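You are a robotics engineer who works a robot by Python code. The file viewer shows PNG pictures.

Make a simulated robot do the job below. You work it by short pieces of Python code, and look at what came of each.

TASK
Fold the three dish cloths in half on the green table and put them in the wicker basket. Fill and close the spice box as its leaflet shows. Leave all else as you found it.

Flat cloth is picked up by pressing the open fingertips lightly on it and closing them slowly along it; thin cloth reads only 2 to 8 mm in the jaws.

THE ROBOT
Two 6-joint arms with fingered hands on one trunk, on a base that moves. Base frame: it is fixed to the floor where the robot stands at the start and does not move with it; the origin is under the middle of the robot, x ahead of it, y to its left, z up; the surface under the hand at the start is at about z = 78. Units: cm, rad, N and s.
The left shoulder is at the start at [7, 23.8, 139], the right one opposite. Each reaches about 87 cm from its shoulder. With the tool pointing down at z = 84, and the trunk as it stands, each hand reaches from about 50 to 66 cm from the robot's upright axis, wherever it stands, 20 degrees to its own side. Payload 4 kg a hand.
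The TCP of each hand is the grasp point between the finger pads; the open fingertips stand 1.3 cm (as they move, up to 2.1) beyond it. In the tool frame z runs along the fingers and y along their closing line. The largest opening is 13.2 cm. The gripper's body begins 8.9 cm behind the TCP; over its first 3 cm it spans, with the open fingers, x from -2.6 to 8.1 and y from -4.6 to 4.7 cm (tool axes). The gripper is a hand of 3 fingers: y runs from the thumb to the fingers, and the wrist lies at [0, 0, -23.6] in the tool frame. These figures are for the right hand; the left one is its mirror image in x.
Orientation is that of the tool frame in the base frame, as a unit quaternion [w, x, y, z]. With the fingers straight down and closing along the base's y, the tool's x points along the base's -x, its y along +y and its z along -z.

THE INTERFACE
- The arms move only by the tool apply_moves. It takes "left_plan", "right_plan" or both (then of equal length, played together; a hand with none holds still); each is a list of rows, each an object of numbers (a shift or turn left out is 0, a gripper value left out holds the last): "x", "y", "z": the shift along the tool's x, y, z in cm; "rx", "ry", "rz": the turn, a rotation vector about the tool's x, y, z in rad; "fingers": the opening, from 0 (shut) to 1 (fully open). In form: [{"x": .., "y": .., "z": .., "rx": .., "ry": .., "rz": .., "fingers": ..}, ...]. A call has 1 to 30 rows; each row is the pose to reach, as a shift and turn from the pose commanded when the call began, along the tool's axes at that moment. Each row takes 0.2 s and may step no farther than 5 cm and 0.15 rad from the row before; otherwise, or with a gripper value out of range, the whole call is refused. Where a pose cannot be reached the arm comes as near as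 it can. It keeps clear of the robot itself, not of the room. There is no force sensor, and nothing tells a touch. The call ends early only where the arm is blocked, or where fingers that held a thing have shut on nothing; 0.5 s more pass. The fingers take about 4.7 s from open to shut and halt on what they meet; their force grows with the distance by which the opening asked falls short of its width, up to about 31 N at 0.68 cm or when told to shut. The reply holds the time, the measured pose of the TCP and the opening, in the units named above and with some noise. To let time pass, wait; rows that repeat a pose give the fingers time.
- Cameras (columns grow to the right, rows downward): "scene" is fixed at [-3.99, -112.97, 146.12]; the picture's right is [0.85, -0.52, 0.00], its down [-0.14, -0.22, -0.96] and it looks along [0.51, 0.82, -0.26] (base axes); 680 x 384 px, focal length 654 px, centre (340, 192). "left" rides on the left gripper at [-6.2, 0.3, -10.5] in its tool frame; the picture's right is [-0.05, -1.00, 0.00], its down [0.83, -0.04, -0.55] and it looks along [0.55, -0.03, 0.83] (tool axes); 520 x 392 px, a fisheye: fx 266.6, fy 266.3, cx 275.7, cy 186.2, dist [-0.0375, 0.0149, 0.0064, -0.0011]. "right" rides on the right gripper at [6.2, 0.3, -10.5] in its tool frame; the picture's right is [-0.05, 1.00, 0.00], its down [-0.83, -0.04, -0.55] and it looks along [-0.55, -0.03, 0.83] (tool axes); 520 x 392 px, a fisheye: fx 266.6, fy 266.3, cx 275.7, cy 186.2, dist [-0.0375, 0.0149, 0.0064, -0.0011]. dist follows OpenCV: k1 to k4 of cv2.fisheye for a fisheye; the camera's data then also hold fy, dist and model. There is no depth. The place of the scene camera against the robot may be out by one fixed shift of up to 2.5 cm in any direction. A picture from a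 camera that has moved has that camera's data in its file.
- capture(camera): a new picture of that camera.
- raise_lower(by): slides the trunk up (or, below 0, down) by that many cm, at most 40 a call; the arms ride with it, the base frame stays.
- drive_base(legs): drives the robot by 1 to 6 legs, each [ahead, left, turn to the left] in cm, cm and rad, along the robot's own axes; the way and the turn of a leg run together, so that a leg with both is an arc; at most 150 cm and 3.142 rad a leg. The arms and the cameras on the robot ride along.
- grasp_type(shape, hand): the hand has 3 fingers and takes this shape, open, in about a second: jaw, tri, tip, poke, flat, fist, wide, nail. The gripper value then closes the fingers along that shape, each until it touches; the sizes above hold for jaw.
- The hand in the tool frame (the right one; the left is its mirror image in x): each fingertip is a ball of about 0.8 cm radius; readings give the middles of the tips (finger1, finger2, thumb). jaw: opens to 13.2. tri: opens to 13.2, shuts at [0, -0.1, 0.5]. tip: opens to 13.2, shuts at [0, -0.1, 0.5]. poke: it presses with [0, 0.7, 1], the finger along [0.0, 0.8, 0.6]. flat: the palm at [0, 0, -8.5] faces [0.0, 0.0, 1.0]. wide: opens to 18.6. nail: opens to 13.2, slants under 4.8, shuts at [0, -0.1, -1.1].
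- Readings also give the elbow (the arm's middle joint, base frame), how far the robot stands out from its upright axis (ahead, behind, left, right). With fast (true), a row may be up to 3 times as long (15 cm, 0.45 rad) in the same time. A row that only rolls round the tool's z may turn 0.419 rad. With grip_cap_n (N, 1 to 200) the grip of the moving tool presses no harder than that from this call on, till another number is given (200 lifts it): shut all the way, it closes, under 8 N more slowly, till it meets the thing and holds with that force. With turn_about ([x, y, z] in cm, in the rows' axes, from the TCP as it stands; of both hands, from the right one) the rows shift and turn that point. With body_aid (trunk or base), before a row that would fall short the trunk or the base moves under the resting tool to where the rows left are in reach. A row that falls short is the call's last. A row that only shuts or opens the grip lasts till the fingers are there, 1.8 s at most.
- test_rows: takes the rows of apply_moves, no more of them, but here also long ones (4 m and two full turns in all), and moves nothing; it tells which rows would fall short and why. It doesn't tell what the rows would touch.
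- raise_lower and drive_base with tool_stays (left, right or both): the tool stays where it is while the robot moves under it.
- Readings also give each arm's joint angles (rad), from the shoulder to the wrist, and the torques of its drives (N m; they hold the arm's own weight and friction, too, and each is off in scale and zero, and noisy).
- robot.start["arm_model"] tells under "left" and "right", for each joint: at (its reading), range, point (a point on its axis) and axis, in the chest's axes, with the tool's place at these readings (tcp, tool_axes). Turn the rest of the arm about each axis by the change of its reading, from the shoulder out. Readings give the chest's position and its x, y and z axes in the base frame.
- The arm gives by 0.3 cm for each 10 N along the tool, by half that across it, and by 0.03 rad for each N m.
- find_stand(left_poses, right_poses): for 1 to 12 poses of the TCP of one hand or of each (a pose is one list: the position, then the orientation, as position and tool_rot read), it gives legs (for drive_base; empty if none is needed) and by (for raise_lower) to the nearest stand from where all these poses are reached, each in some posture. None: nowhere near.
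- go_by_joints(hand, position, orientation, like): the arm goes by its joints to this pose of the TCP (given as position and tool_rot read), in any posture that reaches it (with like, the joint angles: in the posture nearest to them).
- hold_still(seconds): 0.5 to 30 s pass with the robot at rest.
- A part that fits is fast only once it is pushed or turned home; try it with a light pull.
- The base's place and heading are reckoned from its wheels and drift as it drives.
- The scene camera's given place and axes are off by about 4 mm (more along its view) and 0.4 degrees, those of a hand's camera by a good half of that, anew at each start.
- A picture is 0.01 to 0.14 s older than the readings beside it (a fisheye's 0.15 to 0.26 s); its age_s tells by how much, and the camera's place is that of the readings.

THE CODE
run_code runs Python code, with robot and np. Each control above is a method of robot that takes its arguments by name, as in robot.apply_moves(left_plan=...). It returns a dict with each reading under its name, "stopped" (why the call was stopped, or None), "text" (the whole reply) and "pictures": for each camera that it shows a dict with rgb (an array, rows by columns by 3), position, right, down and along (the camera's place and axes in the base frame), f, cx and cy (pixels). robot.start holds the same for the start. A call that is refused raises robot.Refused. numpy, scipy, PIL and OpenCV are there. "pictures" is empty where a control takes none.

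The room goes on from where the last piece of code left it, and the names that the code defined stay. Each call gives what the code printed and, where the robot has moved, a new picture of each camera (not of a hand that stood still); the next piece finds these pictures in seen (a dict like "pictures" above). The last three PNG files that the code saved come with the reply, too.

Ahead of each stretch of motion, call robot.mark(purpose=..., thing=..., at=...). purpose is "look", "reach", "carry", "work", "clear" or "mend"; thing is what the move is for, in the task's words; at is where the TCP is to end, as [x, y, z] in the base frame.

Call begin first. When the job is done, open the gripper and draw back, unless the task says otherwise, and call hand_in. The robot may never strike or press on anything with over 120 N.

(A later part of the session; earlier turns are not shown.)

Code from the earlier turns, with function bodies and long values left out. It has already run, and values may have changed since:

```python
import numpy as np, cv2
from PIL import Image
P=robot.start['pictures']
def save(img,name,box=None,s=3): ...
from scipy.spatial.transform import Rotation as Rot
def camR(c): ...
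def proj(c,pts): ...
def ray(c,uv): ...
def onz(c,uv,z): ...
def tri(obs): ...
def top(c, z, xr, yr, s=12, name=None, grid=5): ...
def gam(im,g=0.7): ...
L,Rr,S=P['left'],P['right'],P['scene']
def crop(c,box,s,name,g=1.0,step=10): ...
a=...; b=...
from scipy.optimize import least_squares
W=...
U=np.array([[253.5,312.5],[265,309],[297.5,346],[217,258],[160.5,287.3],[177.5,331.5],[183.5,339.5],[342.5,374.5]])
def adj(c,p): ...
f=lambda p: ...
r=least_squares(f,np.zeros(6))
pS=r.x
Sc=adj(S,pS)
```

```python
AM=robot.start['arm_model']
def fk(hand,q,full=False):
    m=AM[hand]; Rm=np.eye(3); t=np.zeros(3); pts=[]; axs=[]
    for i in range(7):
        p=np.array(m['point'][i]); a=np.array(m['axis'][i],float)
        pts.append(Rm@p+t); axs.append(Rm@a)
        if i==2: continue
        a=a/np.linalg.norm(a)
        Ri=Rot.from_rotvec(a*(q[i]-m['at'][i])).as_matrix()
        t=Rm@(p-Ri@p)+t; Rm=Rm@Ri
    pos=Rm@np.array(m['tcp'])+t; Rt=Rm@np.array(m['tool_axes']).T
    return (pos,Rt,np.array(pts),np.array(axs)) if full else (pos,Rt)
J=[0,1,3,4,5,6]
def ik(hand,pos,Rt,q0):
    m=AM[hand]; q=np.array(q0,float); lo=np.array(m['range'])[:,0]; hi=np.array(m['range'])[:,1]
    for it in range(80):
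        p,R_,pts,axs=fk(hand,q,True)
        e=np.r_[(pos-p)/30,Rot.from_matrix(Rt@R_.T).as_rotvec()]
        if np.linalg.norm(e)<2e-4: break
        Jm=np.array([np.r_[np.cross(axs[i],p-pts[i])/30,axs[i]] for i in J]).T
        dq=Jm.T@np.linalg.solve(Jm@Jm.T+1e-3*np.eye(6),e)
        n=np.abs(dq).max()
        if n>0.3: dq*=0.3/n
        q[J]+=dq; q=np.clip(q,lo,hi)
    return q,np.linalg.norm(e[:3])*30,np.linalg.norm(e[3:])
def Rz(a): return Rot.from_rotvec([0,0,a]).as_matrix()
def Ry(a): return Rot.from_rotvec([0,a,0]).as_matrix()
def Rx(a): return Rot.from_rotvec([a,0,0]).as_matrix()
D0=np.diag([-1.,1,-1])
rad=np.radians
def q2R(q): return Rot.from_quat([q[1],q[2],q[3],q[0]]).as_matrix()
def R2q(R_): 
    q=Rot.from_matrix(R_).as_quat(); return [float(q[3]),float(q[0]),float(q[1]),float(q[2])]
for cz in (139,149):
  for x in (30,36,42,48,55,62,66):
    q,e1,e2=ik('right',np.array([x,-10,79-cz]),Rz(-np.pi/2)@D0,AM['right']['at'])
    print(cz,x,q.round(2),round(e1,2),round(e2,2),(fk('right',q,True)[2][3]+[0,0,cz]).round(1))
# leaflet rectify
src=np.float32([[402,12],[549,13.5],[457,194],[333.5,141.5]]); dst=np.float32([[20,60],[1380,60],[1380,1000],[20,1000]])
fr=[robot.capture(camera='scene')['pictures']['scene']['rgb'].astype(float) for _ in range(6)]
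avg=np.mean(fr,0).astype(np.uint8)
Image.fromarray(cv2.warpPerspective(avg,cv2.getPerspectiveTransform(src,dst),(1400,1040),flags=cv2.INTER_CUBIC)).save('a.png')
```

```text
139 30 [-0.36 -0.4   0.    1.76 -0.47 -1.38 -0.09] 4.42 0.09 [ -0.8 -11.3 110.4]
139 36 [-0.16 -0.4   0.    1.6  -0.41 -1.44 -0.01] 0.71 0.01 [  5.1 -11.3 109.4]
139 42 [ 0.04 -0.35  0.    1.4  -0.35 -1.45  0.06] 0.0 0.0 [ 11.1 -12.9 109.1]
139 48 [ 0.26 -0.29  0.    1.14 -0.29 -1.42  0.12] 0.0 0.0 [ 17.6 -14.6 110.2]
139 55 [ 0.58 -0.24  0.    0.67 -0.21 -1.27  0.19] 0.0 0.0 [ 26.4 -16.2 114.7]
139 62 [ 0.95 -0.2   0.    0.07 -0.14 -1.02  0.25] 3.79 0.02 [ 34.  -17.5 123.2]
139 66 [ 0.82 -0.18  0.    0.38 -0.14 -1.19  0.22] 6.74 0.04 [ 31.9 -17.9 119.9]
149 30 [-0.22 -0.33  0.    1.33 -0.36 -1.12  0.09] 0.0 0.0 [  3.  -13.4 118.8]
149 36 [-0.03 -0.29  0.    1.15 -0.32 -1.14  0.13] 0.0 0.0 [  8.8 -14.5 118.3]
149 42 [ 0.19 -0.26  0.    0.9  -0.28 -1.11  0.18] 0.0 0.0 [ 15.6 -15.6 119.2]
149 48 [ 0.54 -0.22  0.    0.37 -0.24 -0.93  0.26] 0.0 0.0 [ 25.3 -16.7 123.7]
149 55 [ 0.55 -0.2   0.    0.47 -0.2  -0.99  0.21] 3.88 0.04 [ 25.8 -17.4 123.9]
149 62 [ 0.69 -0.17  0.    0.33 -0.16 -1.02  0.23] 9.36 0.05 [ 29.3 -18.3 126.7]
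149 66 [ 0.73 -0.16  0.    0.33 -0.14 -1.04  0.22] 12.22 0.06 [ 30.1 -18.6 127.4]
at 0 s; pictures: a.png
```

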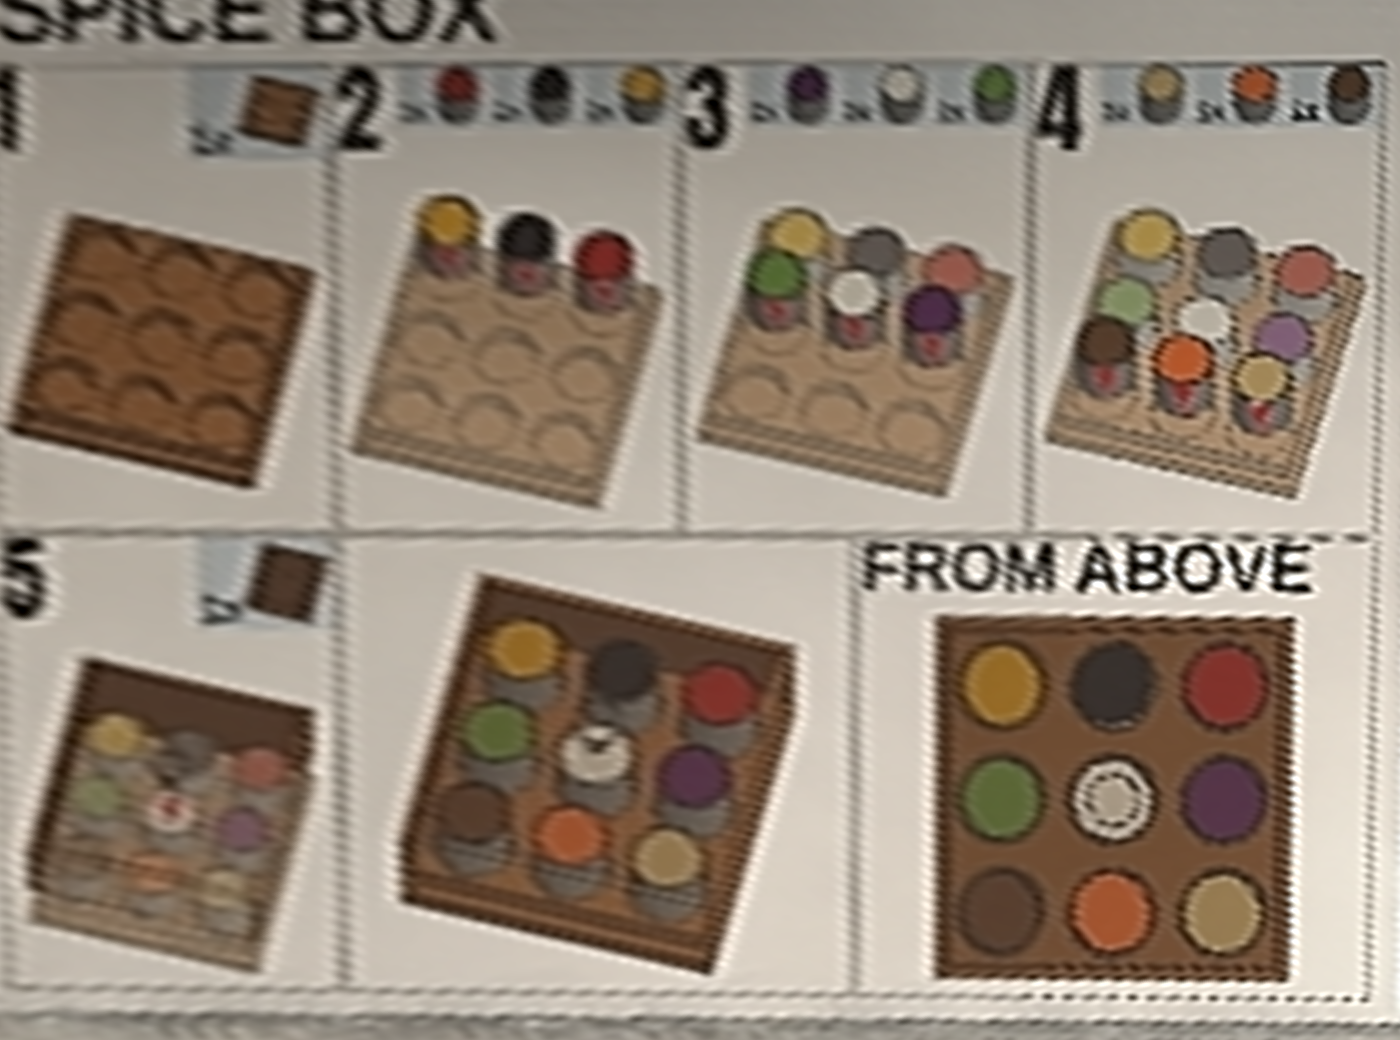

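```python
from scipy.spatial.transform import Slerp
from scipy.interpolate import PchipInterpolator
ST=dict(robot.start); CMD={}
HN=('left','right')
def meas(h): return np.array(ST[h+'_position'],float), q2R(ST[h+'_tool_rot'])
def sync(hs=HN):
    for h in hs: CMD[h]=meas(h)
def upd(r):
    for k,v in r.items():
        if k!='pictures': ST[k]=v
    if r.get('stopped'): print('STOPPED:',r['stopped'])
    return r
sync()
def rep():
    for h in HN:
        p,R_=meas(h); print(h,p.round(2),'z',R_[:,2].round(3),'y',R_[:,1].round(3),'w',ST[h+'_grip_width'],'q',np.round(ST[h+'_joint angles'],2),'err',(p-CMD[h][0]).round(2))
    print('base',ST['robot x, y, heading'],'chest',ST['chest position'],'t',ST['time_s'])
def rows_for(h,poses):
    p0,R0=CMD[h]; out=[]
    for p,R_,g in poses:
        d=R0.T@(np.asarray(p)-p0); rv=Rot.from_matrix(R0.T@R_).as_rotvec()
        row=dict(x=float(d[0]),y=float(d[1]),z=float(d[2]),rx=float(rv[0]),ry=float(rv[1]),rz=float(rv[2]))
        if g is not None: row['fingers']=float(np.clip(g,0,1))
        out.append(row)
    return out
def curve(h,wps):
    # wps: list of (p,R); smooth curve from the commanded pose, parameter 0..1 by length
    ps=np.array([CMD[h][0]]+[np.asarray(w[0],float) for w in wps]); Rs=Rot.from_matrix([CMD[h][1]]+[w[1] for w in wps])
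    dl=np.maximum(np.linalg.norm(np.diff(ps,axis=0),axis=1),(Rs[:-1].inv()*Rs[1:]).magnitude()*25)+1e-3
    return ps,Rs,dl
def plan(tg,step=3.5,rstep=0.13,n=None,g=None,ease=True):
    cs={h:curve(h,w) for h,w in tg.items()}
    lens=[len(c[2]) for c in cs.values()]
    if len(set(lens))==1:
        dl=np.max([c[2] for c in cs.values()],0); cs={h:(c[0],c[1],dl) for h,c in cs.items()}
    fs={}
    for h,(ps,Rs,dl) in cs.items():
        t=np.r_[0,np.cumsum(dl)]/dl.sum(); t[-1]=1
        fs[h]=(PchipInterpolator(t,ps),Slerp(t,Rs))
    for N in range(n or 1,200):
        s=np.linspace(0,1,N+1)
        if ease and N>3: s=0.5*s+0.5*(3*s**2-2*s**3)
        s=np.clip(s,0,1); ok=True; out={}
        for h,(fp,fr) in fs.items():
            pp=fp(s); rr=fr(s)
            if np.linalg.norm(np.diff(pp,axis=0),axis=1).max()>step or (rr[:-1].inv()*rr[1:]).magnitude().max()>rstep: ok=False
            gg=None if g is None else (g.get(h) if isinstance(g,dict) else g)
            out[h]=[(pp[i],rr[i].as_matrix(),gg) for i in range(1,N+1)]
        if ok: return out
def play(pl,test=False,**kw):
    N=len(next(iter(pl.values()))); k=int(np.ceil(N/30)); m=int(np.ceil(N/k)); r=None
    for i in range(0,N,m):
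        args={h+'_plan':rows_for(h,p[i:i+m]) for h,p in pl.items()}
        if test:
            print(robot.test_rows(**args)['text']); continue
        r=upd(robot.apply_moves(**args,**kw))
        for h,p in pl.items(): CMD[h]=(np.array(p[i:i+m][-1][0]),p[i:i+m][-1][1])
        if r.get('stopped'):
            sync(pl.keys()); print(r['text']); break
    return r
def chest(): return np.array(ST['chest position'],float), np.array(ST['chest axes'],float).T
def check(pl,ch=None,v=True):
    c,C=ch or chest(); res={}
    for h,p in pl.items():
        q=np.array(ST[h+'_joint angles'],float); worst=(0,0); qs=[]
        for pp,R_,_ in p:
            q,e1,e2=ik(h,C.T@(pp-c),C.T@R_,q); qs.append(q); worst=(max(worst[0],e1),max(worst[1],e2))
        qs=np.array(qs); res[h]=qs
        if v: print(h,len(p),'worst',np.round(worst,3),'min',qs.min(0).round(2),'max',qs.max(0).round(2))
    return res
TA=rad(-7.4)
RN=Rz(TA-np.pi/2)@D0
pl=plan({'right':[((37,-21,96),Rz(TA)@Rx(rad(-22))@Rz(-np.pi/2)@D0)],'left':[((39,14,92),RN)]},g=0.45)
check(pl); print(pl['right'][-1][1].round(2))
play(pl,test=True)
```

```text
right 17 worst [6.923 0.173] min [-0.12 -0.4   0.    1.95 -0.99 -1.91 -1.59] max [-0.02 -0.19  0.    2.05 -0.21 -1.76 -0.22]
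left 17 worst [1.387 0.03 ] min [-0.07 -0.4   0.    1.85 -0.45 -1.93 -0.29] max [ 0.08 -0.01  0.    1.94 -0.01 -1.84  1.51]
[[ 0.12  0.99 -0.05]
 [ 0.92 -0.13 -0.37]
 [-0.37 -0.   -0.93]]
left hand would fall short: row 9, 10, 11, 12, 13, 14, 15, 16, 17 (row 9: the arm would meet the robot's body; short by 1.1 cm and 0.175 rad; no clear posture reaches the last pose from here; it does with the base -7.1 cm ahead and -7.1 to the left; it does with the tool turned by [-0.262, 0.035, 0.0] rad about the base axes; with body_aid the robot looks for a place from which the rows are in reach)
right hand would fall short: row 2, 3, 4, 5, 6, 7, 8, 9, 10, 11, 12, 13, 14, 15, 16, 17 (row 2: the arm would meet the robot's body; short by 0.3 cm and 0.087 rad; no clear posture reaches the last pose from here; it does with the base 0.0 cm ahead and 10.0 to the left; with body_aid the robot looks for a place from which the rows are in reach)
left fingertips at the last pose, as now bent (base frame): [[46.1, 11.8, 91.6], [46.4, 14.2, 91.6], [31.5, 14.9, 91.7]]
right fingertips at the last pose, as now bent (base frame): [[44.4, -21.1, 95.2], [44.1, -23.3, 96.1], [29.4, -20.2, 95.7]]
at 0 s; pictures: scene
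```

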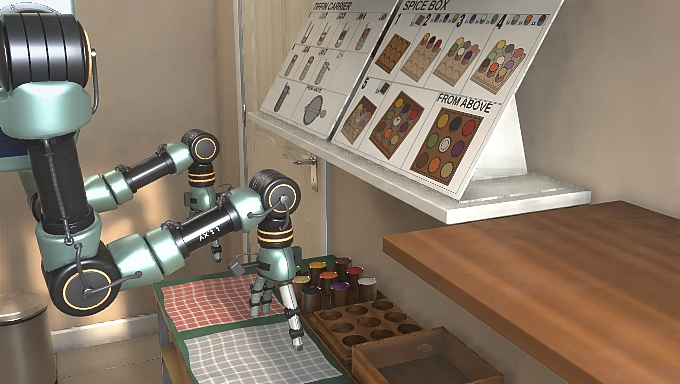

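```python
import re
def shortrows(txt,h):
    m=re.search(h+r' hand would fall short: row ([\d, ]+)',txt)
    return [int(a) for a in m.group(1).replace(' ','').split(',') if a] if m else []
RN0=Rz(-np.pi/2)@D0
import time
t0=time.time()
for z in (73,76,79,82,85,88,92):
  for y in (-9.5,):
    xs=list(range(50,30,-2))
    poses=[((50,y,z),RN0,None)]+[((x,y,z),RN0,None) for x in xs]
    r=robot.test_rows(right_plan=rows_for('right',poses))
    s=shortrows(r['text'],'right')
    print(z,y,'short at',[([50]+xs)[i-1] for i in s], r['text'][:0])
print(time.time()-t0); print(r.keys())
```

```text
73 -9.5 short at [50, 50, 48, 46, 44, 42, 40, 38, 36, 34, 32] 
76 -9.5 short at [50, 50, 48, 46, 44, 42, 40, 38, 36, 34, 32] 
79 -9.5 short at [50, 50, 48, 46, 44, 42, 40, 38, 36, 34, 32] 
82 -9.5 short at [50, 50, 48, 46, 44, 42, 40, 38, 36, 34, 32] 
85 -9.5 short at [50, 50, 48, 46, 44, 42, 40, 38, 36, 34, 32] 
88 -9.5 short at [50, 50, 48, 46, 44, 42, 40, 38, 36, 34, 32] 
92 -9.5 short at [50, 50, 48, 46, 44, 42, 40, 38, 36, 34, 32] 
2.9490737915039062
dict_keys(['stopped', 'text', 'right hand would fall short', 'right fingertips at the last pose, as now bent (base frame)', 'pictures'])
at 0 s; pictures: scene
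```

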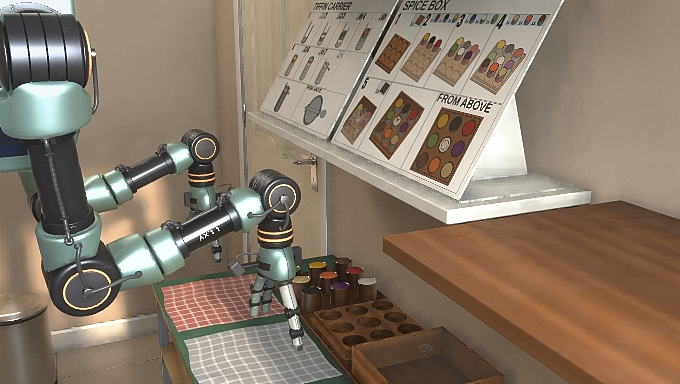

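```python
print(r['text'])
for z in (71,79,87):
  for x in (30,36,42,48,54,60):
    ys=list(np.arange(-24,-5,1.0))
    poses=[((x,-24,z),RN0,None)]+[((x,y,z),RN0,None) for y in ys]
    r=robot.test_rows(right_plan=rows_for('right',poses))
    s=shortrows(r['text'],'right')
    yl=([-24]+ys)[s[0]-1] if s else None
    q=ik('right',np.array([x,yl or -6,z-139]),RN0,AM['right']['at'])[0]
    print(z,x,'first short',yl,q.round(2),fk('right',q,True)[2][3].round(1), re.search(r'\(row \d+: ([^;]*)',r['text']).group(1) if s else '')
```

```text
right hand would fall short: row 1, 2, 3, 4, 5, 6, 7, 8, 9, 10, 11 (row 1: the arm would meet the robot's body; short by 13.6 cm and 1.536 rad; no clear posture reaches the last pose from here; it does with the base 14.1 cm ahead and 14.1 to the left; it does with the tool turned by [0.524, 0.0, 0.0] rad about the base axes; with body_aid the robot looks for a place from which the rows are in reach)
right fingertips at the last pose, as now bent (base frame): [[39.3, -8.3, 91.6], [39.3, -10.7, 91.6], [24.4, -9.5, 91.7]]
71 30 first short -16.0 [-0.27 -0.21  0.    1.49 -0.21 -1.23  0.02] [  1.3 -17.1 -31. ] the arm would meet the robot's body
71 36 first short -15.0 [-0.08 -0.21  0.    1.32 -0.22 -1.24  0.05] [  7.1 -17.2 -31.5] the arm would meet the robot's body
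71 42 first short -14.0 [ 0.12 -0.2   0.    1.09 -0.21 -1.22  0.1 ] [ 13.6 -17.4 -30.8] the arm would meet the robot's body
71 48 first short -12.0 [ 0.39 -0.2   0.    0.71 -0.21 -1.11  0.17] [ 21.5 -17.3 -27.8] the arm would meet the robot's body
71 54 first short -24 [ 0.8   0.    0.    0.03  0.   -0.83 -0.  ] [ 31.8 -23.9 -20.2] the arm is stretched
71 60 first short -24 [ 0.67  0.    0.    0.39  0.   -1.04 -0.  ] [ 29.2 -23.9 -23.1] the arm is stretched
79 30 first short -18.0 [-0.35 -0.22  0.    1.83 -0.2  -1.47 -0.05] [ -1.1 -16.9 -30.4] the arm would meet the robot's body
79 36 first short -17.0 [-0.16 -0.21  0.    1.67 -0.21 -1.5  -0.02] [  4.7 -17.  -31.4] the arm would meet the robot's body
79 42 first short -16.0 [ 0.03 -0.2   0.    1.47 -0.21 -1.5   0.02] [ 10.8 -17.3 -31.2] the arm would meet the robot's body
79 48 first short -15.0 [ 0.24 -0.19  0.    1.21 -0.19 -1.46  0.07] [ 17.1 -17.7 -29.8] the arm would meet the robot's body
79 54 first short -10.0 [ 0.52 -0.24  0.    0.77 -0.22 -1.31  0.18] [ 24.9 -16.  -25.4] the arm would meet the robot's body
79 60 first short -23.0 [ 0.95 -0.01  0.    0.03 -0.01 -0.98  0.01] [ 34.6 -23.4 -16. ] the arm is stretched
87 30 first short -20.0 [-0.36 -0.2   0.    2.1  -0.19 -1.73 -0.1 ] [ -1.5 -17.3 -30.4] the arm would meet the robot's body
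87 36 first short -19.0 [-0.17 -0.2   0.    1.93 -0.2  -1.76 -0.07] [  4.5 -17.3 -31.4] the arm would meet the robot's body
87 42 first short -18.0 [ 0.02 -0.2   0.    1.74 -0.2  -1.76 -0.03] [ 10.5 -17.6 -31.3] the arm would meet the robot's body
87 48 first short -16.0 [ 0.21 -0.21  0.    1.5  -0.21 -1.71  0.02] [ 16.4 -17.1 -29.9] the arm would meet the robot's body
87 54 first short -14.0 [ 0.43 -0.21  0.    1.19 -0.19 -1.63  0.08] [ 22.5 -17.  -27.2] the arm would meet the robot's body
87 60 first short None [ 0.8  -0.3   0.    0.53 -0.21 -1.36  0.26] [ 30.9 -14.4 -19.1]
at 0 s; pictures: scene
```

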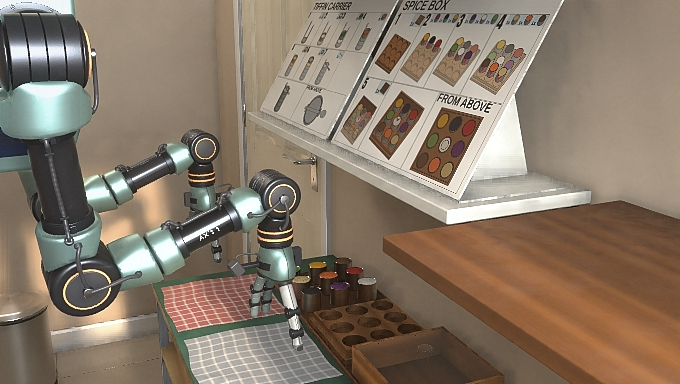

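```python
pl=plan({'right':[((40,-29,95),Rz(TA)@Rx(rad(-18))@RN0)]},g=0.45)
check(pl)
r=robot.test_rows(right_plan=rows_for('right',pl['right'])); print(r['text'])
if not shortrows(r['text'],'right'):
    robot.mark(purpose='look',thing='wicker basket',at=[40,-29,95])
    play(pl); rep(); print(ST['right_fingertips'])
```

```text
right 17 worst [0. 0.] min [-0.04 -0.17  0.    1.95 -0.44 -2.   -1.58] max [ 0.03 -0.09  0.    2.01 -0.19 -1.9  -0.05]
every row is in reach
right fingertips at the last pose, as now bent (base frame): [[47.4, -29.0, 94.2], [47.1, -31.3, 95.0], [32.4, -28.2, 94.7]]
left [43.27 23.77 91.8 ] z [ 0.  0. -1.] y [0. 1. 0.] w 13.18 q [ 0.08  0.    0.    1.85  0.   -1.93  1.57] err [-0.04 -0.02  0.01]
right [ 39.9  -29.05  95.13] z [-0.042 -0.308 -0.95 ] y [ 0.992 -0.129 -0.002] w 5.87 q [ 0.03 -0.09  0.    1.98 -0.45 -2.01 -0.06] err [-0.1  -0.05  0.13]
base [-0.18, -0.12, 0.002] chest [0.26, 0.01, 138.95] t 4.7
[[1.22, 3.69, 0.52], [-1.2, 3.65, 0.51], [0.04, -3.77, 0.4]]
at 5 s; pictures: scene, right
```

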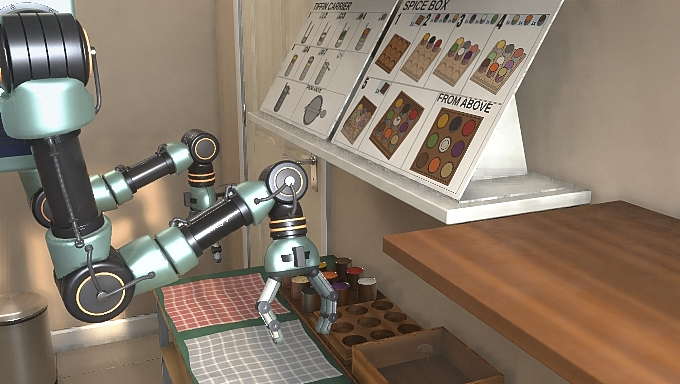

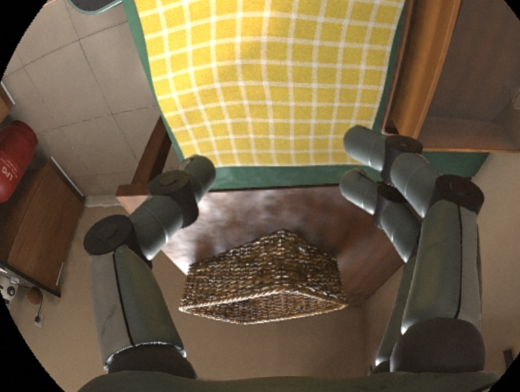

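```python
R1=seen['right']; print({a:b for a,b in R1.items() if a!='rgb'})
c=dict(R1); c['rgb']=R1['rgb'][::-1,::-1]
crop(R1,(100,150,420,370),4.3,'a.png',0.7,20)
save(gam(R1['rgb'],0.7)[::-1,::-1].copy(),'b.png',None,2.6)
R1g=dict(R1); R1g['rgb']=gam(R1['rgb'],0.7)
top(R1g,78,(0,90),(-140,-15),10,'c.png');
```

```text
{'position': array([ 41.36, -20.02, 103.11]), 'right': array([ 0.984 , -0.1773,  0.015 ]), 'down': array([-0.1213, -0.6068,  0.7856]), 'along': array([-0.1302, -0.7748, -0.6187]), 'f': 266.6, 'cx': 275.7, 'cy': 186.2, 'fy': 266.3, 'dist': array([-0.0375,  0.0149,  0.0064, -0.0011]), 'model': 'fisheye', 'age_s': 0.26}
at 5 s; pictures: a.png, b.png, c.png
```

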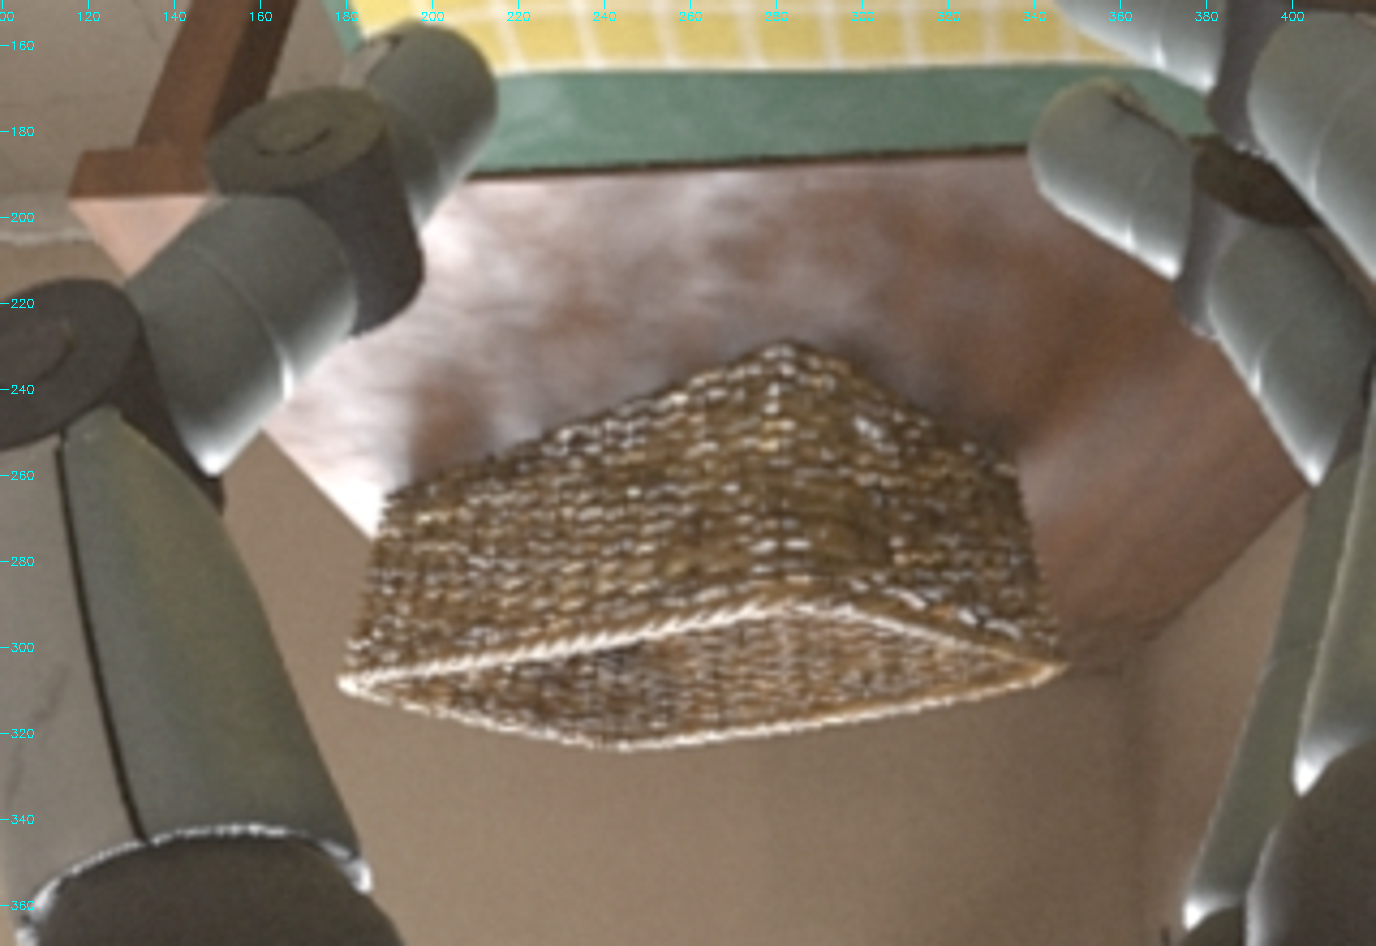

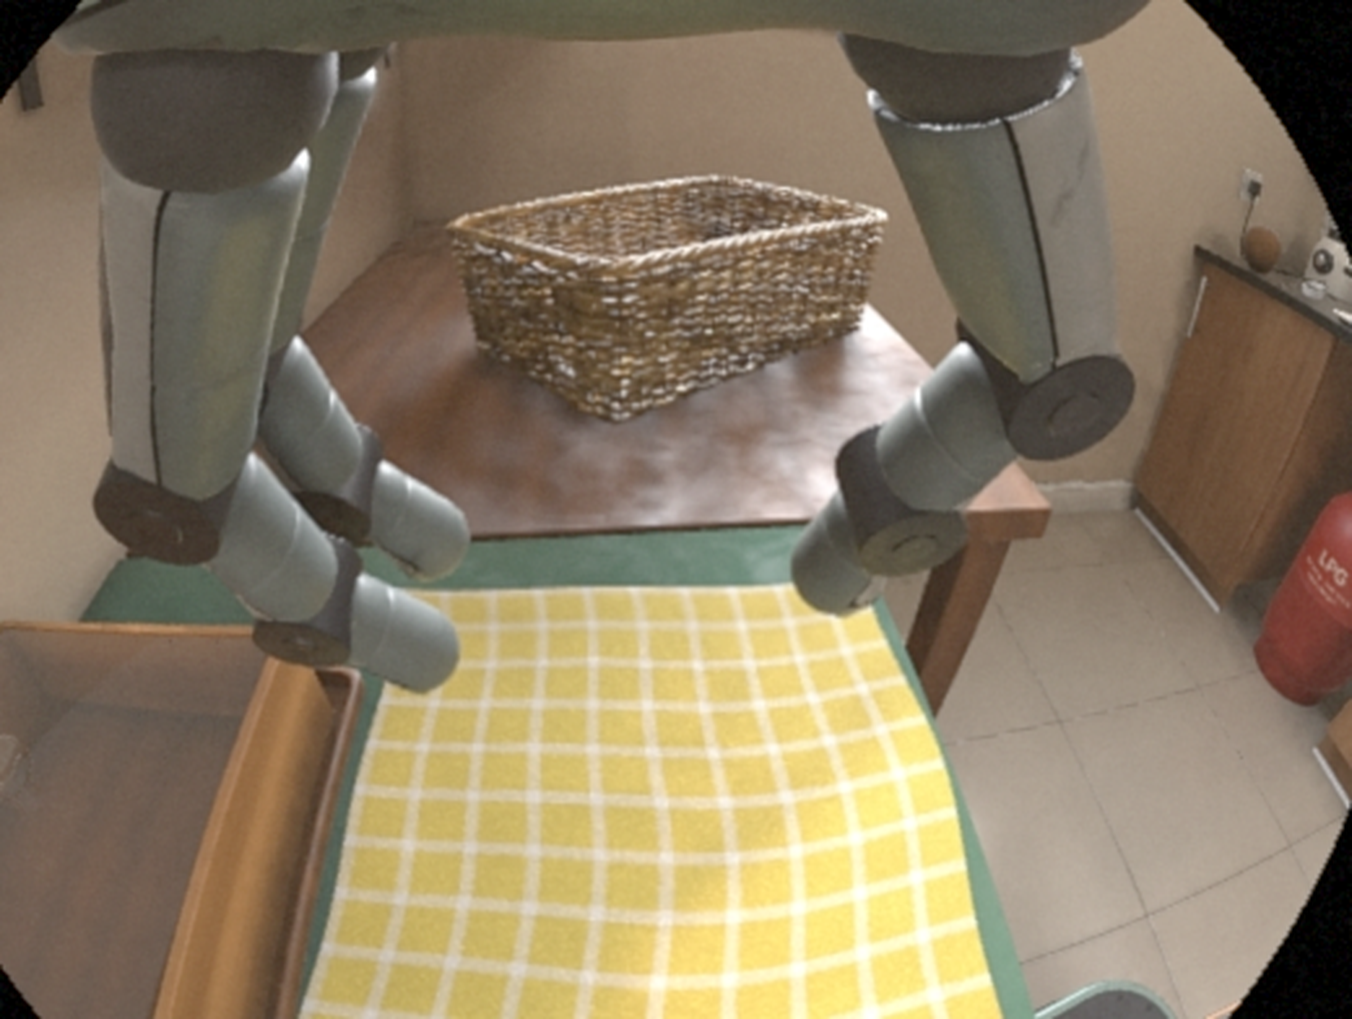

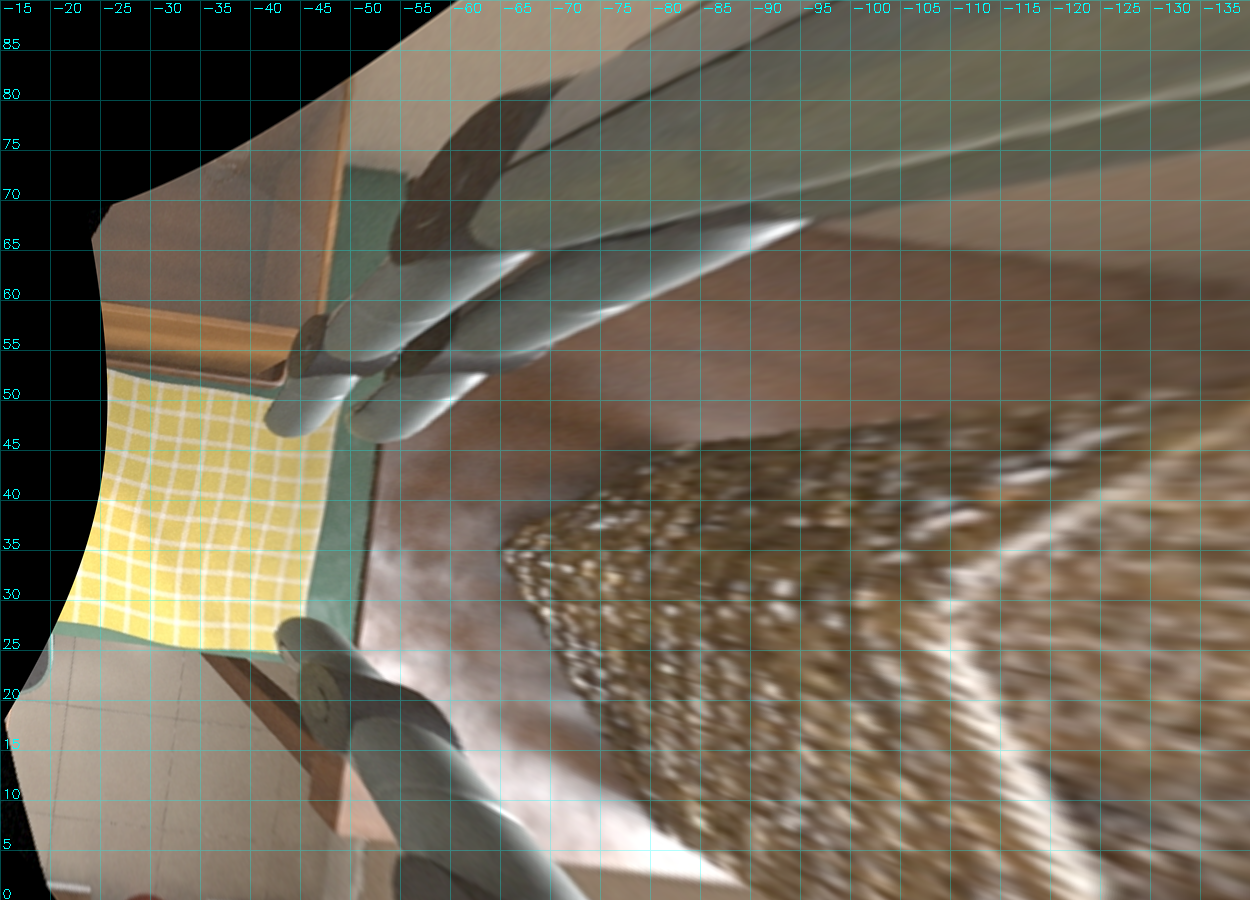

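```python
RT=Rz(TA)
def T2W(p): return RT@np.asarray(p,float)
def W2T(p): return np.asarray(p,float)@RT
print('lpg',W2T(onz(R1,[20,122],0)).round(0),'cab',W2T(onz(R1,[[51,157],[83,195],[15,118],[2,100]],0)).round(0).tolist())
print('behind',W2T(onz(P['left'],[[148,278],[311,303]],0)).round(0).tolist(),'bin',W2T(onz(P['left'],[62,135],0)).round(0))
print('leg/corner',W2T(onz(R1,[[116,196],[150,196]],78)).round(1).tolist())
print('basket bottom',W2T(onz(R1,[[284,229],[189,264],[336,258]],78)).round(1).tolist())
for z in (89,90,91,92): 
    k=W2T(onz(R1,[[283,290],[178,308],[245,323],[347,304]],z)); print(z,k[:,:2].round(1).tolist())
def HR(h,lean,tilt,yaw=None):
    s=1 if h=='right' else -1
    return Rz(TA if yaw is None else yaw)@Ry(-rad(tilt))@Rx(s*rad(lean))@RN0
for lean in (18,20,22):
  dz=4
  poses=[((50,-24,88),HR('right',10,0,0),None)]+[((x,-10,z+dz),HR('right',lean,t,0),None) for x,z,t in [(55,86,5),(55,79.3,5),(57,85,8),(60,91,12),(56,88,20),(52,84,30),(47,80.5,40),(43,86,40),(47,79.3,5),(47,92,20)]]
  r=robot.test_rows(right_plan=rows_for('right',poses)); print(lean,r['text'].split('\n')[0][:150])
```

```text
lpg [-125.  -66.    0.] cab [[-118.0, -101.0, 0.0], [-117.0, -146.0, 0.0], [-127.0, -62.0, 0.0], [-129.0, -46.0, 0.0]]
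behind [[-116.0, 94.0, 0.0], [-117.0, -26.0, 0.0]] bin [ -9. 135.   0.]
leg/corner [[13.1, -47.3, 78.0], [20.6, -47.6, 78.0]]
basket bottom [[43.4, -59.9, 78.0], [17.4, -78.7, 78.0], [56.1, -76.6, 78.0]]
89 [[42.7, -64.6], [12.2, -86.9], [28.5, -108.5], [58.9, -82.8]]
90 [[42.8, -61.1], [14.4, -81.8], [29.6, -101.9], [57.8, -78.0]]
91 [[42.9, -57.5], [16.7, -76.7], [30.6, -95.2], [56.7, -73.2]]
92 [[42.9, -54.0], [18.9, -71.5], [31.7, -88.5], [55.6, -68.3]]
18 right hand would fall short: row 6, 7, 8, 9, 10, 11 (row 6: the arm would meet the robot's body; short by 1.6 cm and 0.052 rad; no clear posture reach
20 right hand would fall short: row 8, 9, 10, 11 (row 8: the arm would meet the robot's body; short by 4.8 cm and 0.14 rad; no clear posture reaches the 
22 right hand would fall short: row 9, 10, 11 (row 9: the arm would meet the robot's body; short by 4.7 cm and 0.0 rad; the last pose is in reach with th
at 5 s; pictures: scene
```

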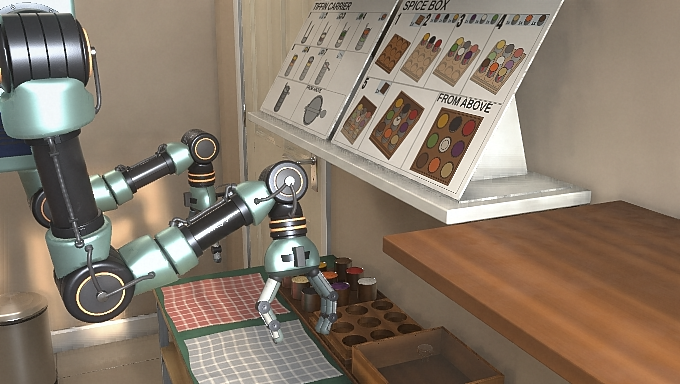

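```python
def base(): return np.array(ST['robot x, y, heading'],float)
def leg_to(b,tgt):
    d=Rz(-b[2])[:2,:2]@(np.array(tgt[:2])-b[:2]); th=(tgt[2]-b[2]+np.pi)%(2*np.pi)-np.pi
    if abs(th)>1e-4:
        M=np.array([[np.sin(th),-(1-np.cos(th))],[1-np.cos(th),np.sin(th)]])/th
        d=np.linalg.solve(M,d)
    return [float(d[0]),float(d[1]),float(th)]
def drive(*tg,**kw):
    # targets in the table frame: u,v,heading(deg)
    b=base(); legs=[]
    for u,v,hd in tg:
        t=np.r_[T2W([u,v,0])[:2],TA+rad(hd)]; legs.append(leg_to(b,t)); b=t
    r=upd(robot.drive_base(legs=legs,**kw)); sync()
    b=base(); print('base T',W2T([b[0],b[1],0])[:2].round(2),np.degrees(b[2]-TA).round(2))
    return r
def trunk(by,**kw):
    r=upd(robot.raise_lower(by=float(by),**kw)); sync(); return r
def mark(p,thing,at): robot.mark(purpose=p,thing=thing,at=[round(float(a),1) for a in at])
def topT(c,z,ur,vr,s=12,name=None,grid=5,g=1.0):
    d=dict(c); d['position']=W2T(c['position'])
    for k in('right','down','along'): d[k]=W2T(c[k])
    d['rgb']=gam(c['rgb'],g)
    return top(d,z,ur,vr,s,name,grid)
mark('reach','grey dish cloth',T2W([43,-10,86]))
drive((-12,-0.25,0)); trunk(-4); rep()
pl=plan({'left':[(T2W([43,9.75,86]),HR('left',22,5))],'right':[(T2W([43,-10.25,86]),HR('right',22,5))]},g=0.43)
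check(pl); play(pl,test=True)
```

```text
base T [-12.38  -0.21] -0.05
left [33.82 19.67 87.86] z [ 0.  0. -1.] y [0.126 0.992 0.   ] w 13.18 q [ 0.08  0.    0.    1.85  0.   -1.93  1.57] err [0. 0. 0.]
right [ 23.72 -32.32  91.12] z [-0.078 -0.3   -0.951] y [ 0.967 -0.254  0.001] w 5.87 q [ 0.02 -0.09  0.    1.98 -0.45 -2.01 -0.06] err [0. 0. 0.]
base [-12.28, 1.4, -0.13] chest [-11.89, 1.48, 134.93] t 7.6
left 16 worst [0. 0.] min [ 0.09 -0.12  0.    1.32 -0.   -1.91  0.04] max [ 0.39 -0.01  0.    1.84  0.27 -1.6   1.51]
right 16 worst [0. 0.] min [ 0.04 -0.11  0.    1.32 -0.42 -2.   -0.05] max [ 0.38 -0.09  0.    1.96  0.28 -1.6   0.07]
every row is in reach
left fingertips at the last pose, as now bent (base frame): [[51.0, 1.9, 86.7], [51.3, 4.1, 85.8], [36.4, 4.9, 85.0]]
right fingertips at the last pose, as now bent (base frame): [[45.2, -14.9, 86.2], [45.0, -17.1, 85.4], [37.7, -15.1, 85.2]]
at 8 s; pictures: scene, right, left
```

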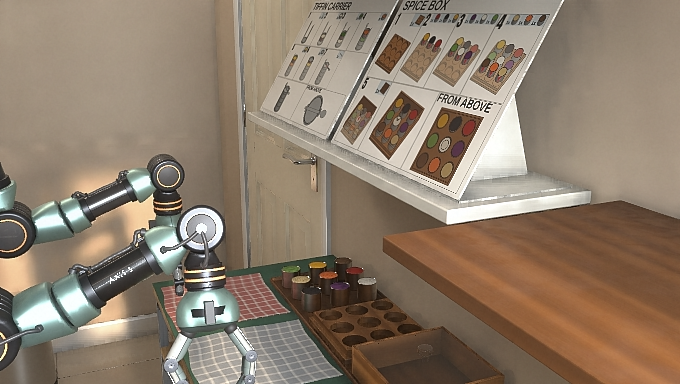

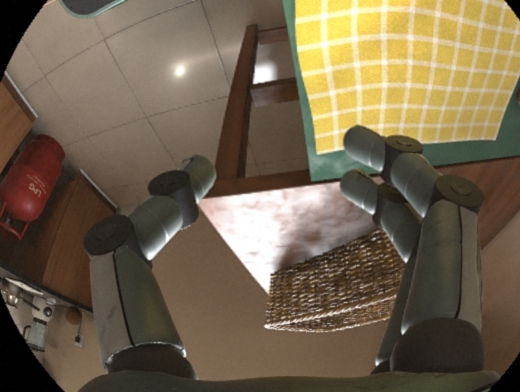

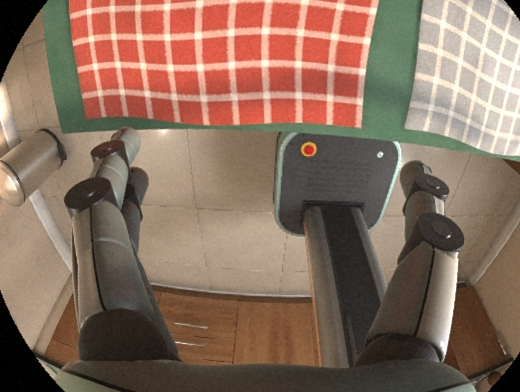

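```python
R2=seen['right']; L2=seen['left']; S2=adj(seen['scene'],pS)
play(pl); rep()
for h in HN: print(ST[h+'_fingertips'])
A={h:robot.capture(camera=h)['pictures'][h] for h in HN}
a=topT(A['left'],78.2,(26,60),(-2,22),24); b=topT(A['right'],78.2,(26,60),(-22,2),24)
Image.fromarray(np.hstack([a,b])).save('a.png')
topT(R2,78,(5,65),(-100,-15),14,'b.png',g=0.7);
```

```text
left [43.84  4.15 86.04] z [ 0.036 -0.384 -0.923] y [ 0.988 -0.127  0.091] w 5.61 q [ 0.37 -0.12  0.    1.35  0.27 -1.61  0.04] err [-0.06  0.02  0.04]
right [ 41.34 -15.76  85.94] z [ 0.128  0.36  -0.924] y [ 0.988 -0.127  0.088] w 5.73 q [ 0.37 -0.11  0.    1.34  0.28 -1.61  0.04] err [ 0.02 -0.06 -0.06]
base [-12.28, 1.39, -0.13] chest [-11.74, 1.45, 134.93] t 12.0
[[-1.19, 3.59, 0.53], [1.21, 3.6, 0.44], [-0.02, -3.66, 0.42]]
[[1.22, 3.69, 0.52], [-1.2, 3.65, 0.51], [0.04, -3.77, 0.4]]
at 12 s; pictures: scene, right, left, a.png, b.png
```

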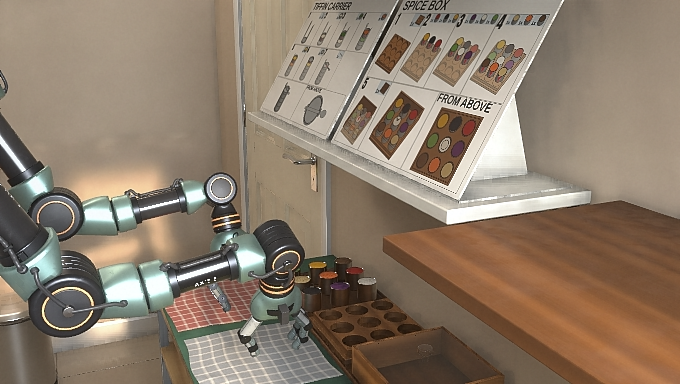

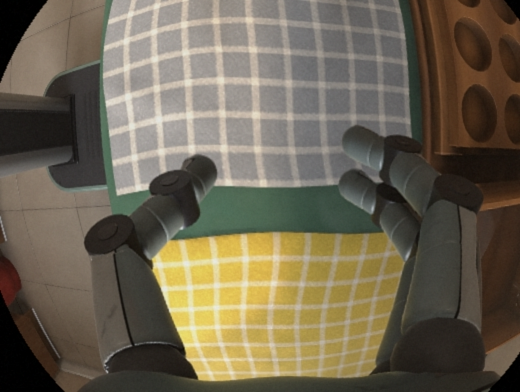

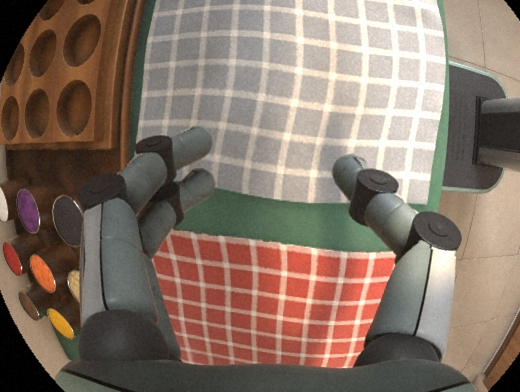

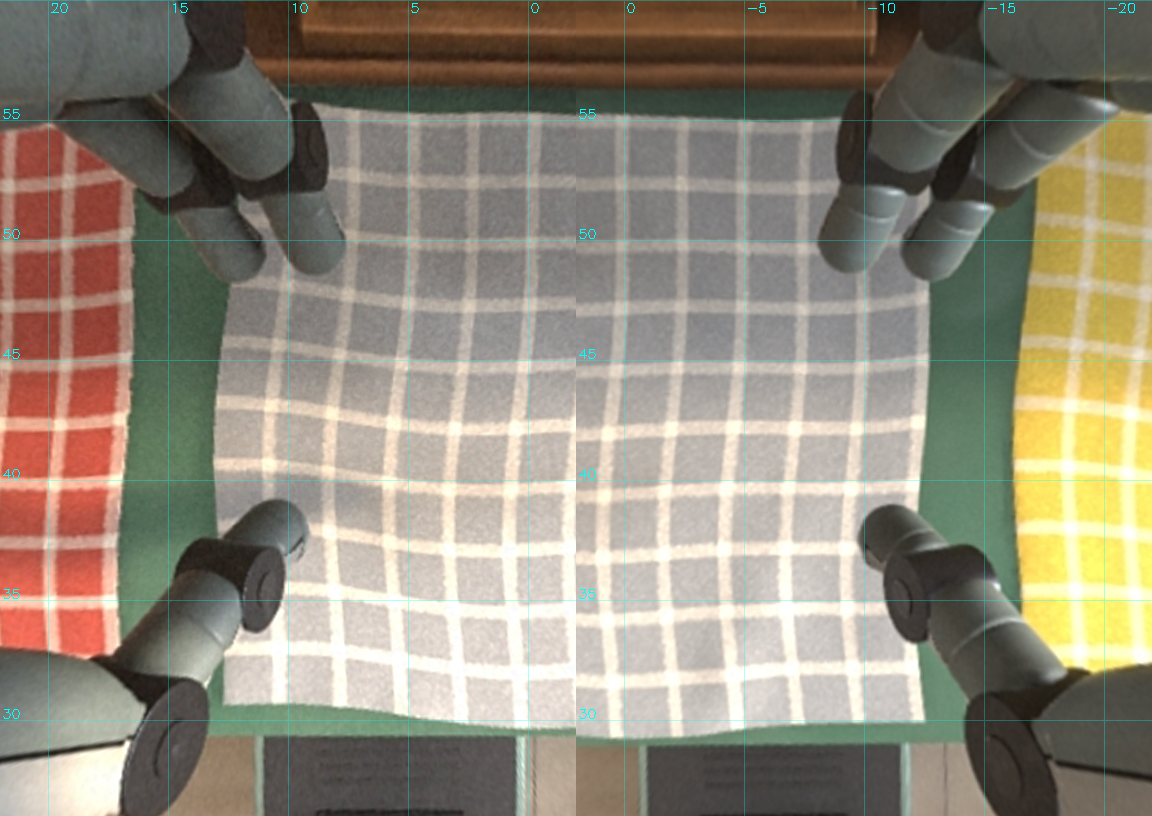

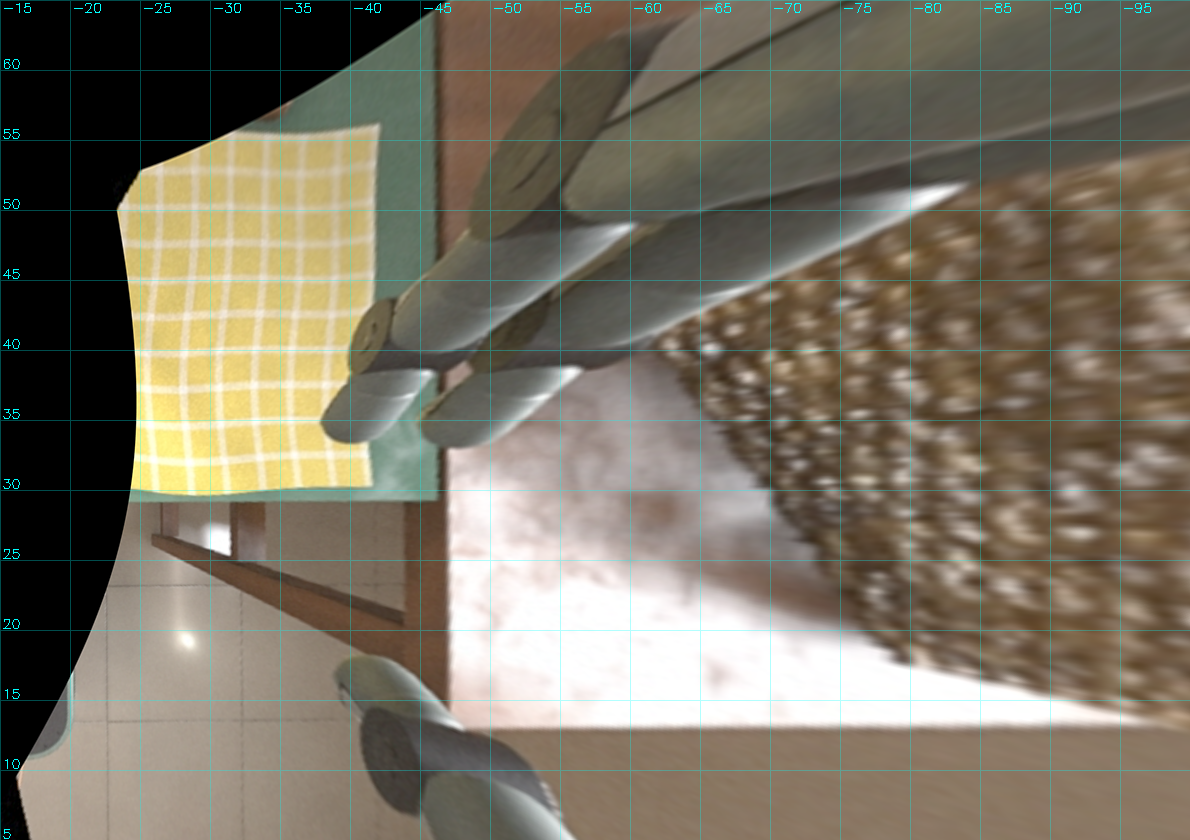

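```python
def tips_w(h):
    p,R_=meas(h); return p+np.array(ST[h+'_fingertips'])@R_.T
def pinch_pose(h,uv,w,zs,lean=22,yaw=None,tmax=10):
    # uv: table-frame point midway between the tips; both the lower finger and the thumb touch height zs
    d=w+1.7; dh=1.2*np.sin(rad(lean))+0.1*np.cos(rad(lean))
    tilt=min(np.degrees(np.arctan(dh/d)),tmax)
    R_=HR(h,lean,tilt,yaw)
    t=np.array([[1.2,w/2+.8,.51],[-1.2,w/2+.8,.51],[0,-w/2-.9,.41]])@R_.T
    mid=(t[:2].mean(0)+t[2])/2
    p=T2W([uv[0],uv[1],0])-mid; p[2]=zs+0.8-t[:,2].min()
    return p,R_
G={'left':(43.1,10.2),'right':(42.4,-9.9)}
tg={h:[pinch_pose(h,G[h],5.7,78.0)] for h in HN}
mark('reach','grey dish cloth',tg['right'][0][0])
tq0={h:ST[h+'_joint torques'] for h in HN}
pl=plan(tg,step=1.5); check(pl); play(pl); rep()
for h in HN: print(W2T(tips_w(h)).round(2).tolist(),ST[h+'_fingertips'],tq0[h],ST[h+'_joint torques'])
```

```text
left 6 worst [0. 0.] min [ 0.38 -0.12  0.    1.07  0.27 -1.58 -0.02] max [ 0.41 -0.09  0.    1.3   0.3  -1.41  0.04]
right 6 worst [0. 0.] min [ 0.37 -0.11  0.    1.12  0.28 -1.59 -0.01] max [ 0.38 -0.1   0.    1.31  0.29 -1.42  0.04]
left [43.94  4.68 79.83] z [ 0.022 -0.381 -0.924] y [ 0.989 -0.126  0.075] w 5.59 q [ 0.4  -0.09  0.    1.1   0.3  -1.42 -0.01] err [-0.16 -0.05  0.38]
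right [ 40.8  -15.51  79.79] z [ 0.118  0.365 -0.923] y [ 0.989 -0.128  0.076] w 5.73 q [ 0.38 -0.1   0.    1.13  0.3  -1.43 -0.01] err [ 0.03 -0.06  0.34]
base [-12.28, 1.39, -0.13] chest [-12.03, 1.47, 134.97] t 13.6
[[46.56, 9.01, 80.06], [46.62, 11.27, 79.24], [39.35, 10.12, 79.17]] [[-1.19, 3.59, 0.53], [1.21, 3.6, 0.44], [-0.02, -3.66, 0.42]] [10.48, -1.99, 0.48, 5.83, 0.33, 0.12, 0.04] [8.87, -0.77, 0.4, 3.55, -0.33, 0.25, -0.06]
[[46.14, -8.8, 80.05], [46.17, -11.04, 79.14], [38.73, -9.94, 79.15]] [[1.22, 3.69, 0.52], [-1.2, 3.65, 0.51], [0.04, -3.77, 0.4]] [12.64, -1.66, -0.51, 6.67, 0.42, 0.02, -0.05] [10.05, -0.88, -0.43, 4.23, -0.05, 0.32, -0.13]
at 14 s; pictures: scene, right, left
```

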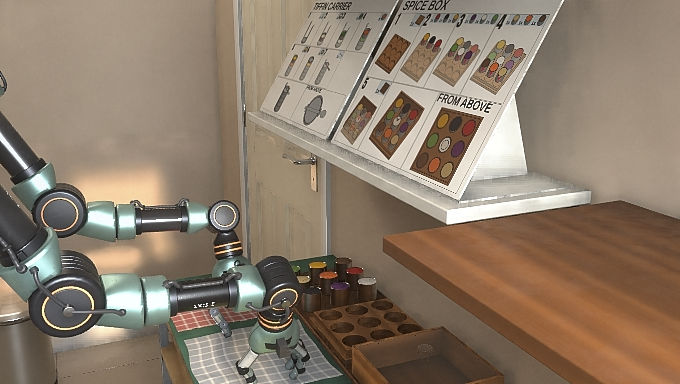

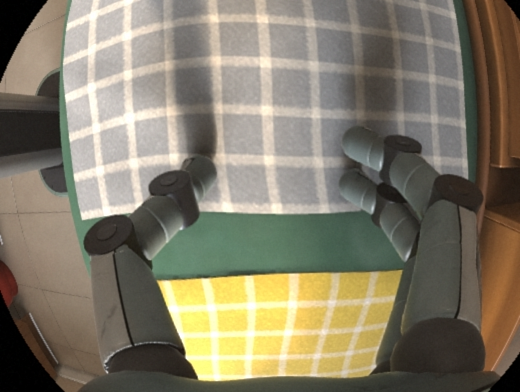

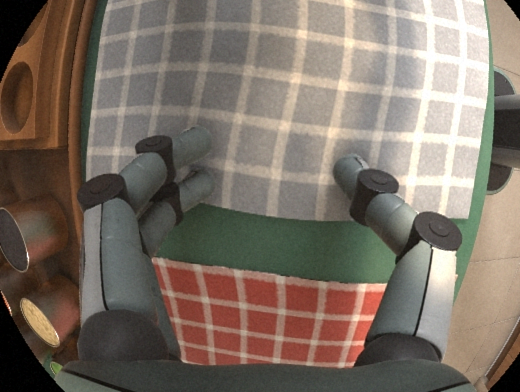

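```python
def close_plan(G,w0,zs,lean=22,yaw=None,dw=0.4,shift=None):
    pl={}
    ws=list(np.arange(w0-dw,1.3,-dw))+[1.0,0.5,0,0,0]
    for h in G:
        pl[h]=[]
        for i,w in enumerate(ws):
            wa=min(w0,max(w,0)+0.25)
            uv=np.array(G[h],float)
            if shift is not None: uv=uv+np.array(shift)*(w0-wa)/2
            p,R_=pinch_pose(h,uv,wa,zs+(0.25 if w<1.2 else 0),lean if np.isscalar(lean) else lean[h],yaw)
            pl[h].append((p,R_,w/13.2))
    return pl
pl=close_plan(G,5.7,78.1)
mark('work','grey dish cloth',pl['right'][-1][0])
play(pl); rep()
for h in HN: print(W2T(tips_w(h)).round(2).tolist(),ST[h+'_fingertips'])
```

```text
left [43.95  4.72 79.9 ] z [ 0.11  -0.389 -0.915] y [ 0.977 -0.128  0.172] w 0.3 q [ 0.32 -0.1   0.    1.22  0.29 -1.37 -0.05] err [-0.1  -0.02  0.  ]
right [ 40.74 -15.48  79.84] z [ 0.203  0.352 -0.914] y [ 0.978 -0.124  0.17 ] w 0.37 q [ 0.3  -0.1   0.    1.25  0.29 -1.38 -0.04] err [ 0.02 -0.03 -0.06]
base [-12.28, 1.4, -0.13] chest [-11.76, 1.46, 134.93] t 17.5
[[43.26, 9.1, 80.3], [43.93, 11.32, 79.17], [42.51, 10.29, 79.63]] [[-1.28, 0.35, 0.14], [1.24, 0.81, 0.45], [0.02, -0.5, 0.19]]
[[42.63, -8.93, 80.2], [43.44, -11.06, 79.15], [41.86, -10.09, 79.56]] [[1.2, 0.3, 0.15], [-1.21, 0.91, 0.43], [-0.06, -0.57, 0.18]]
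at 17 s; pictures: scene, right, left
```

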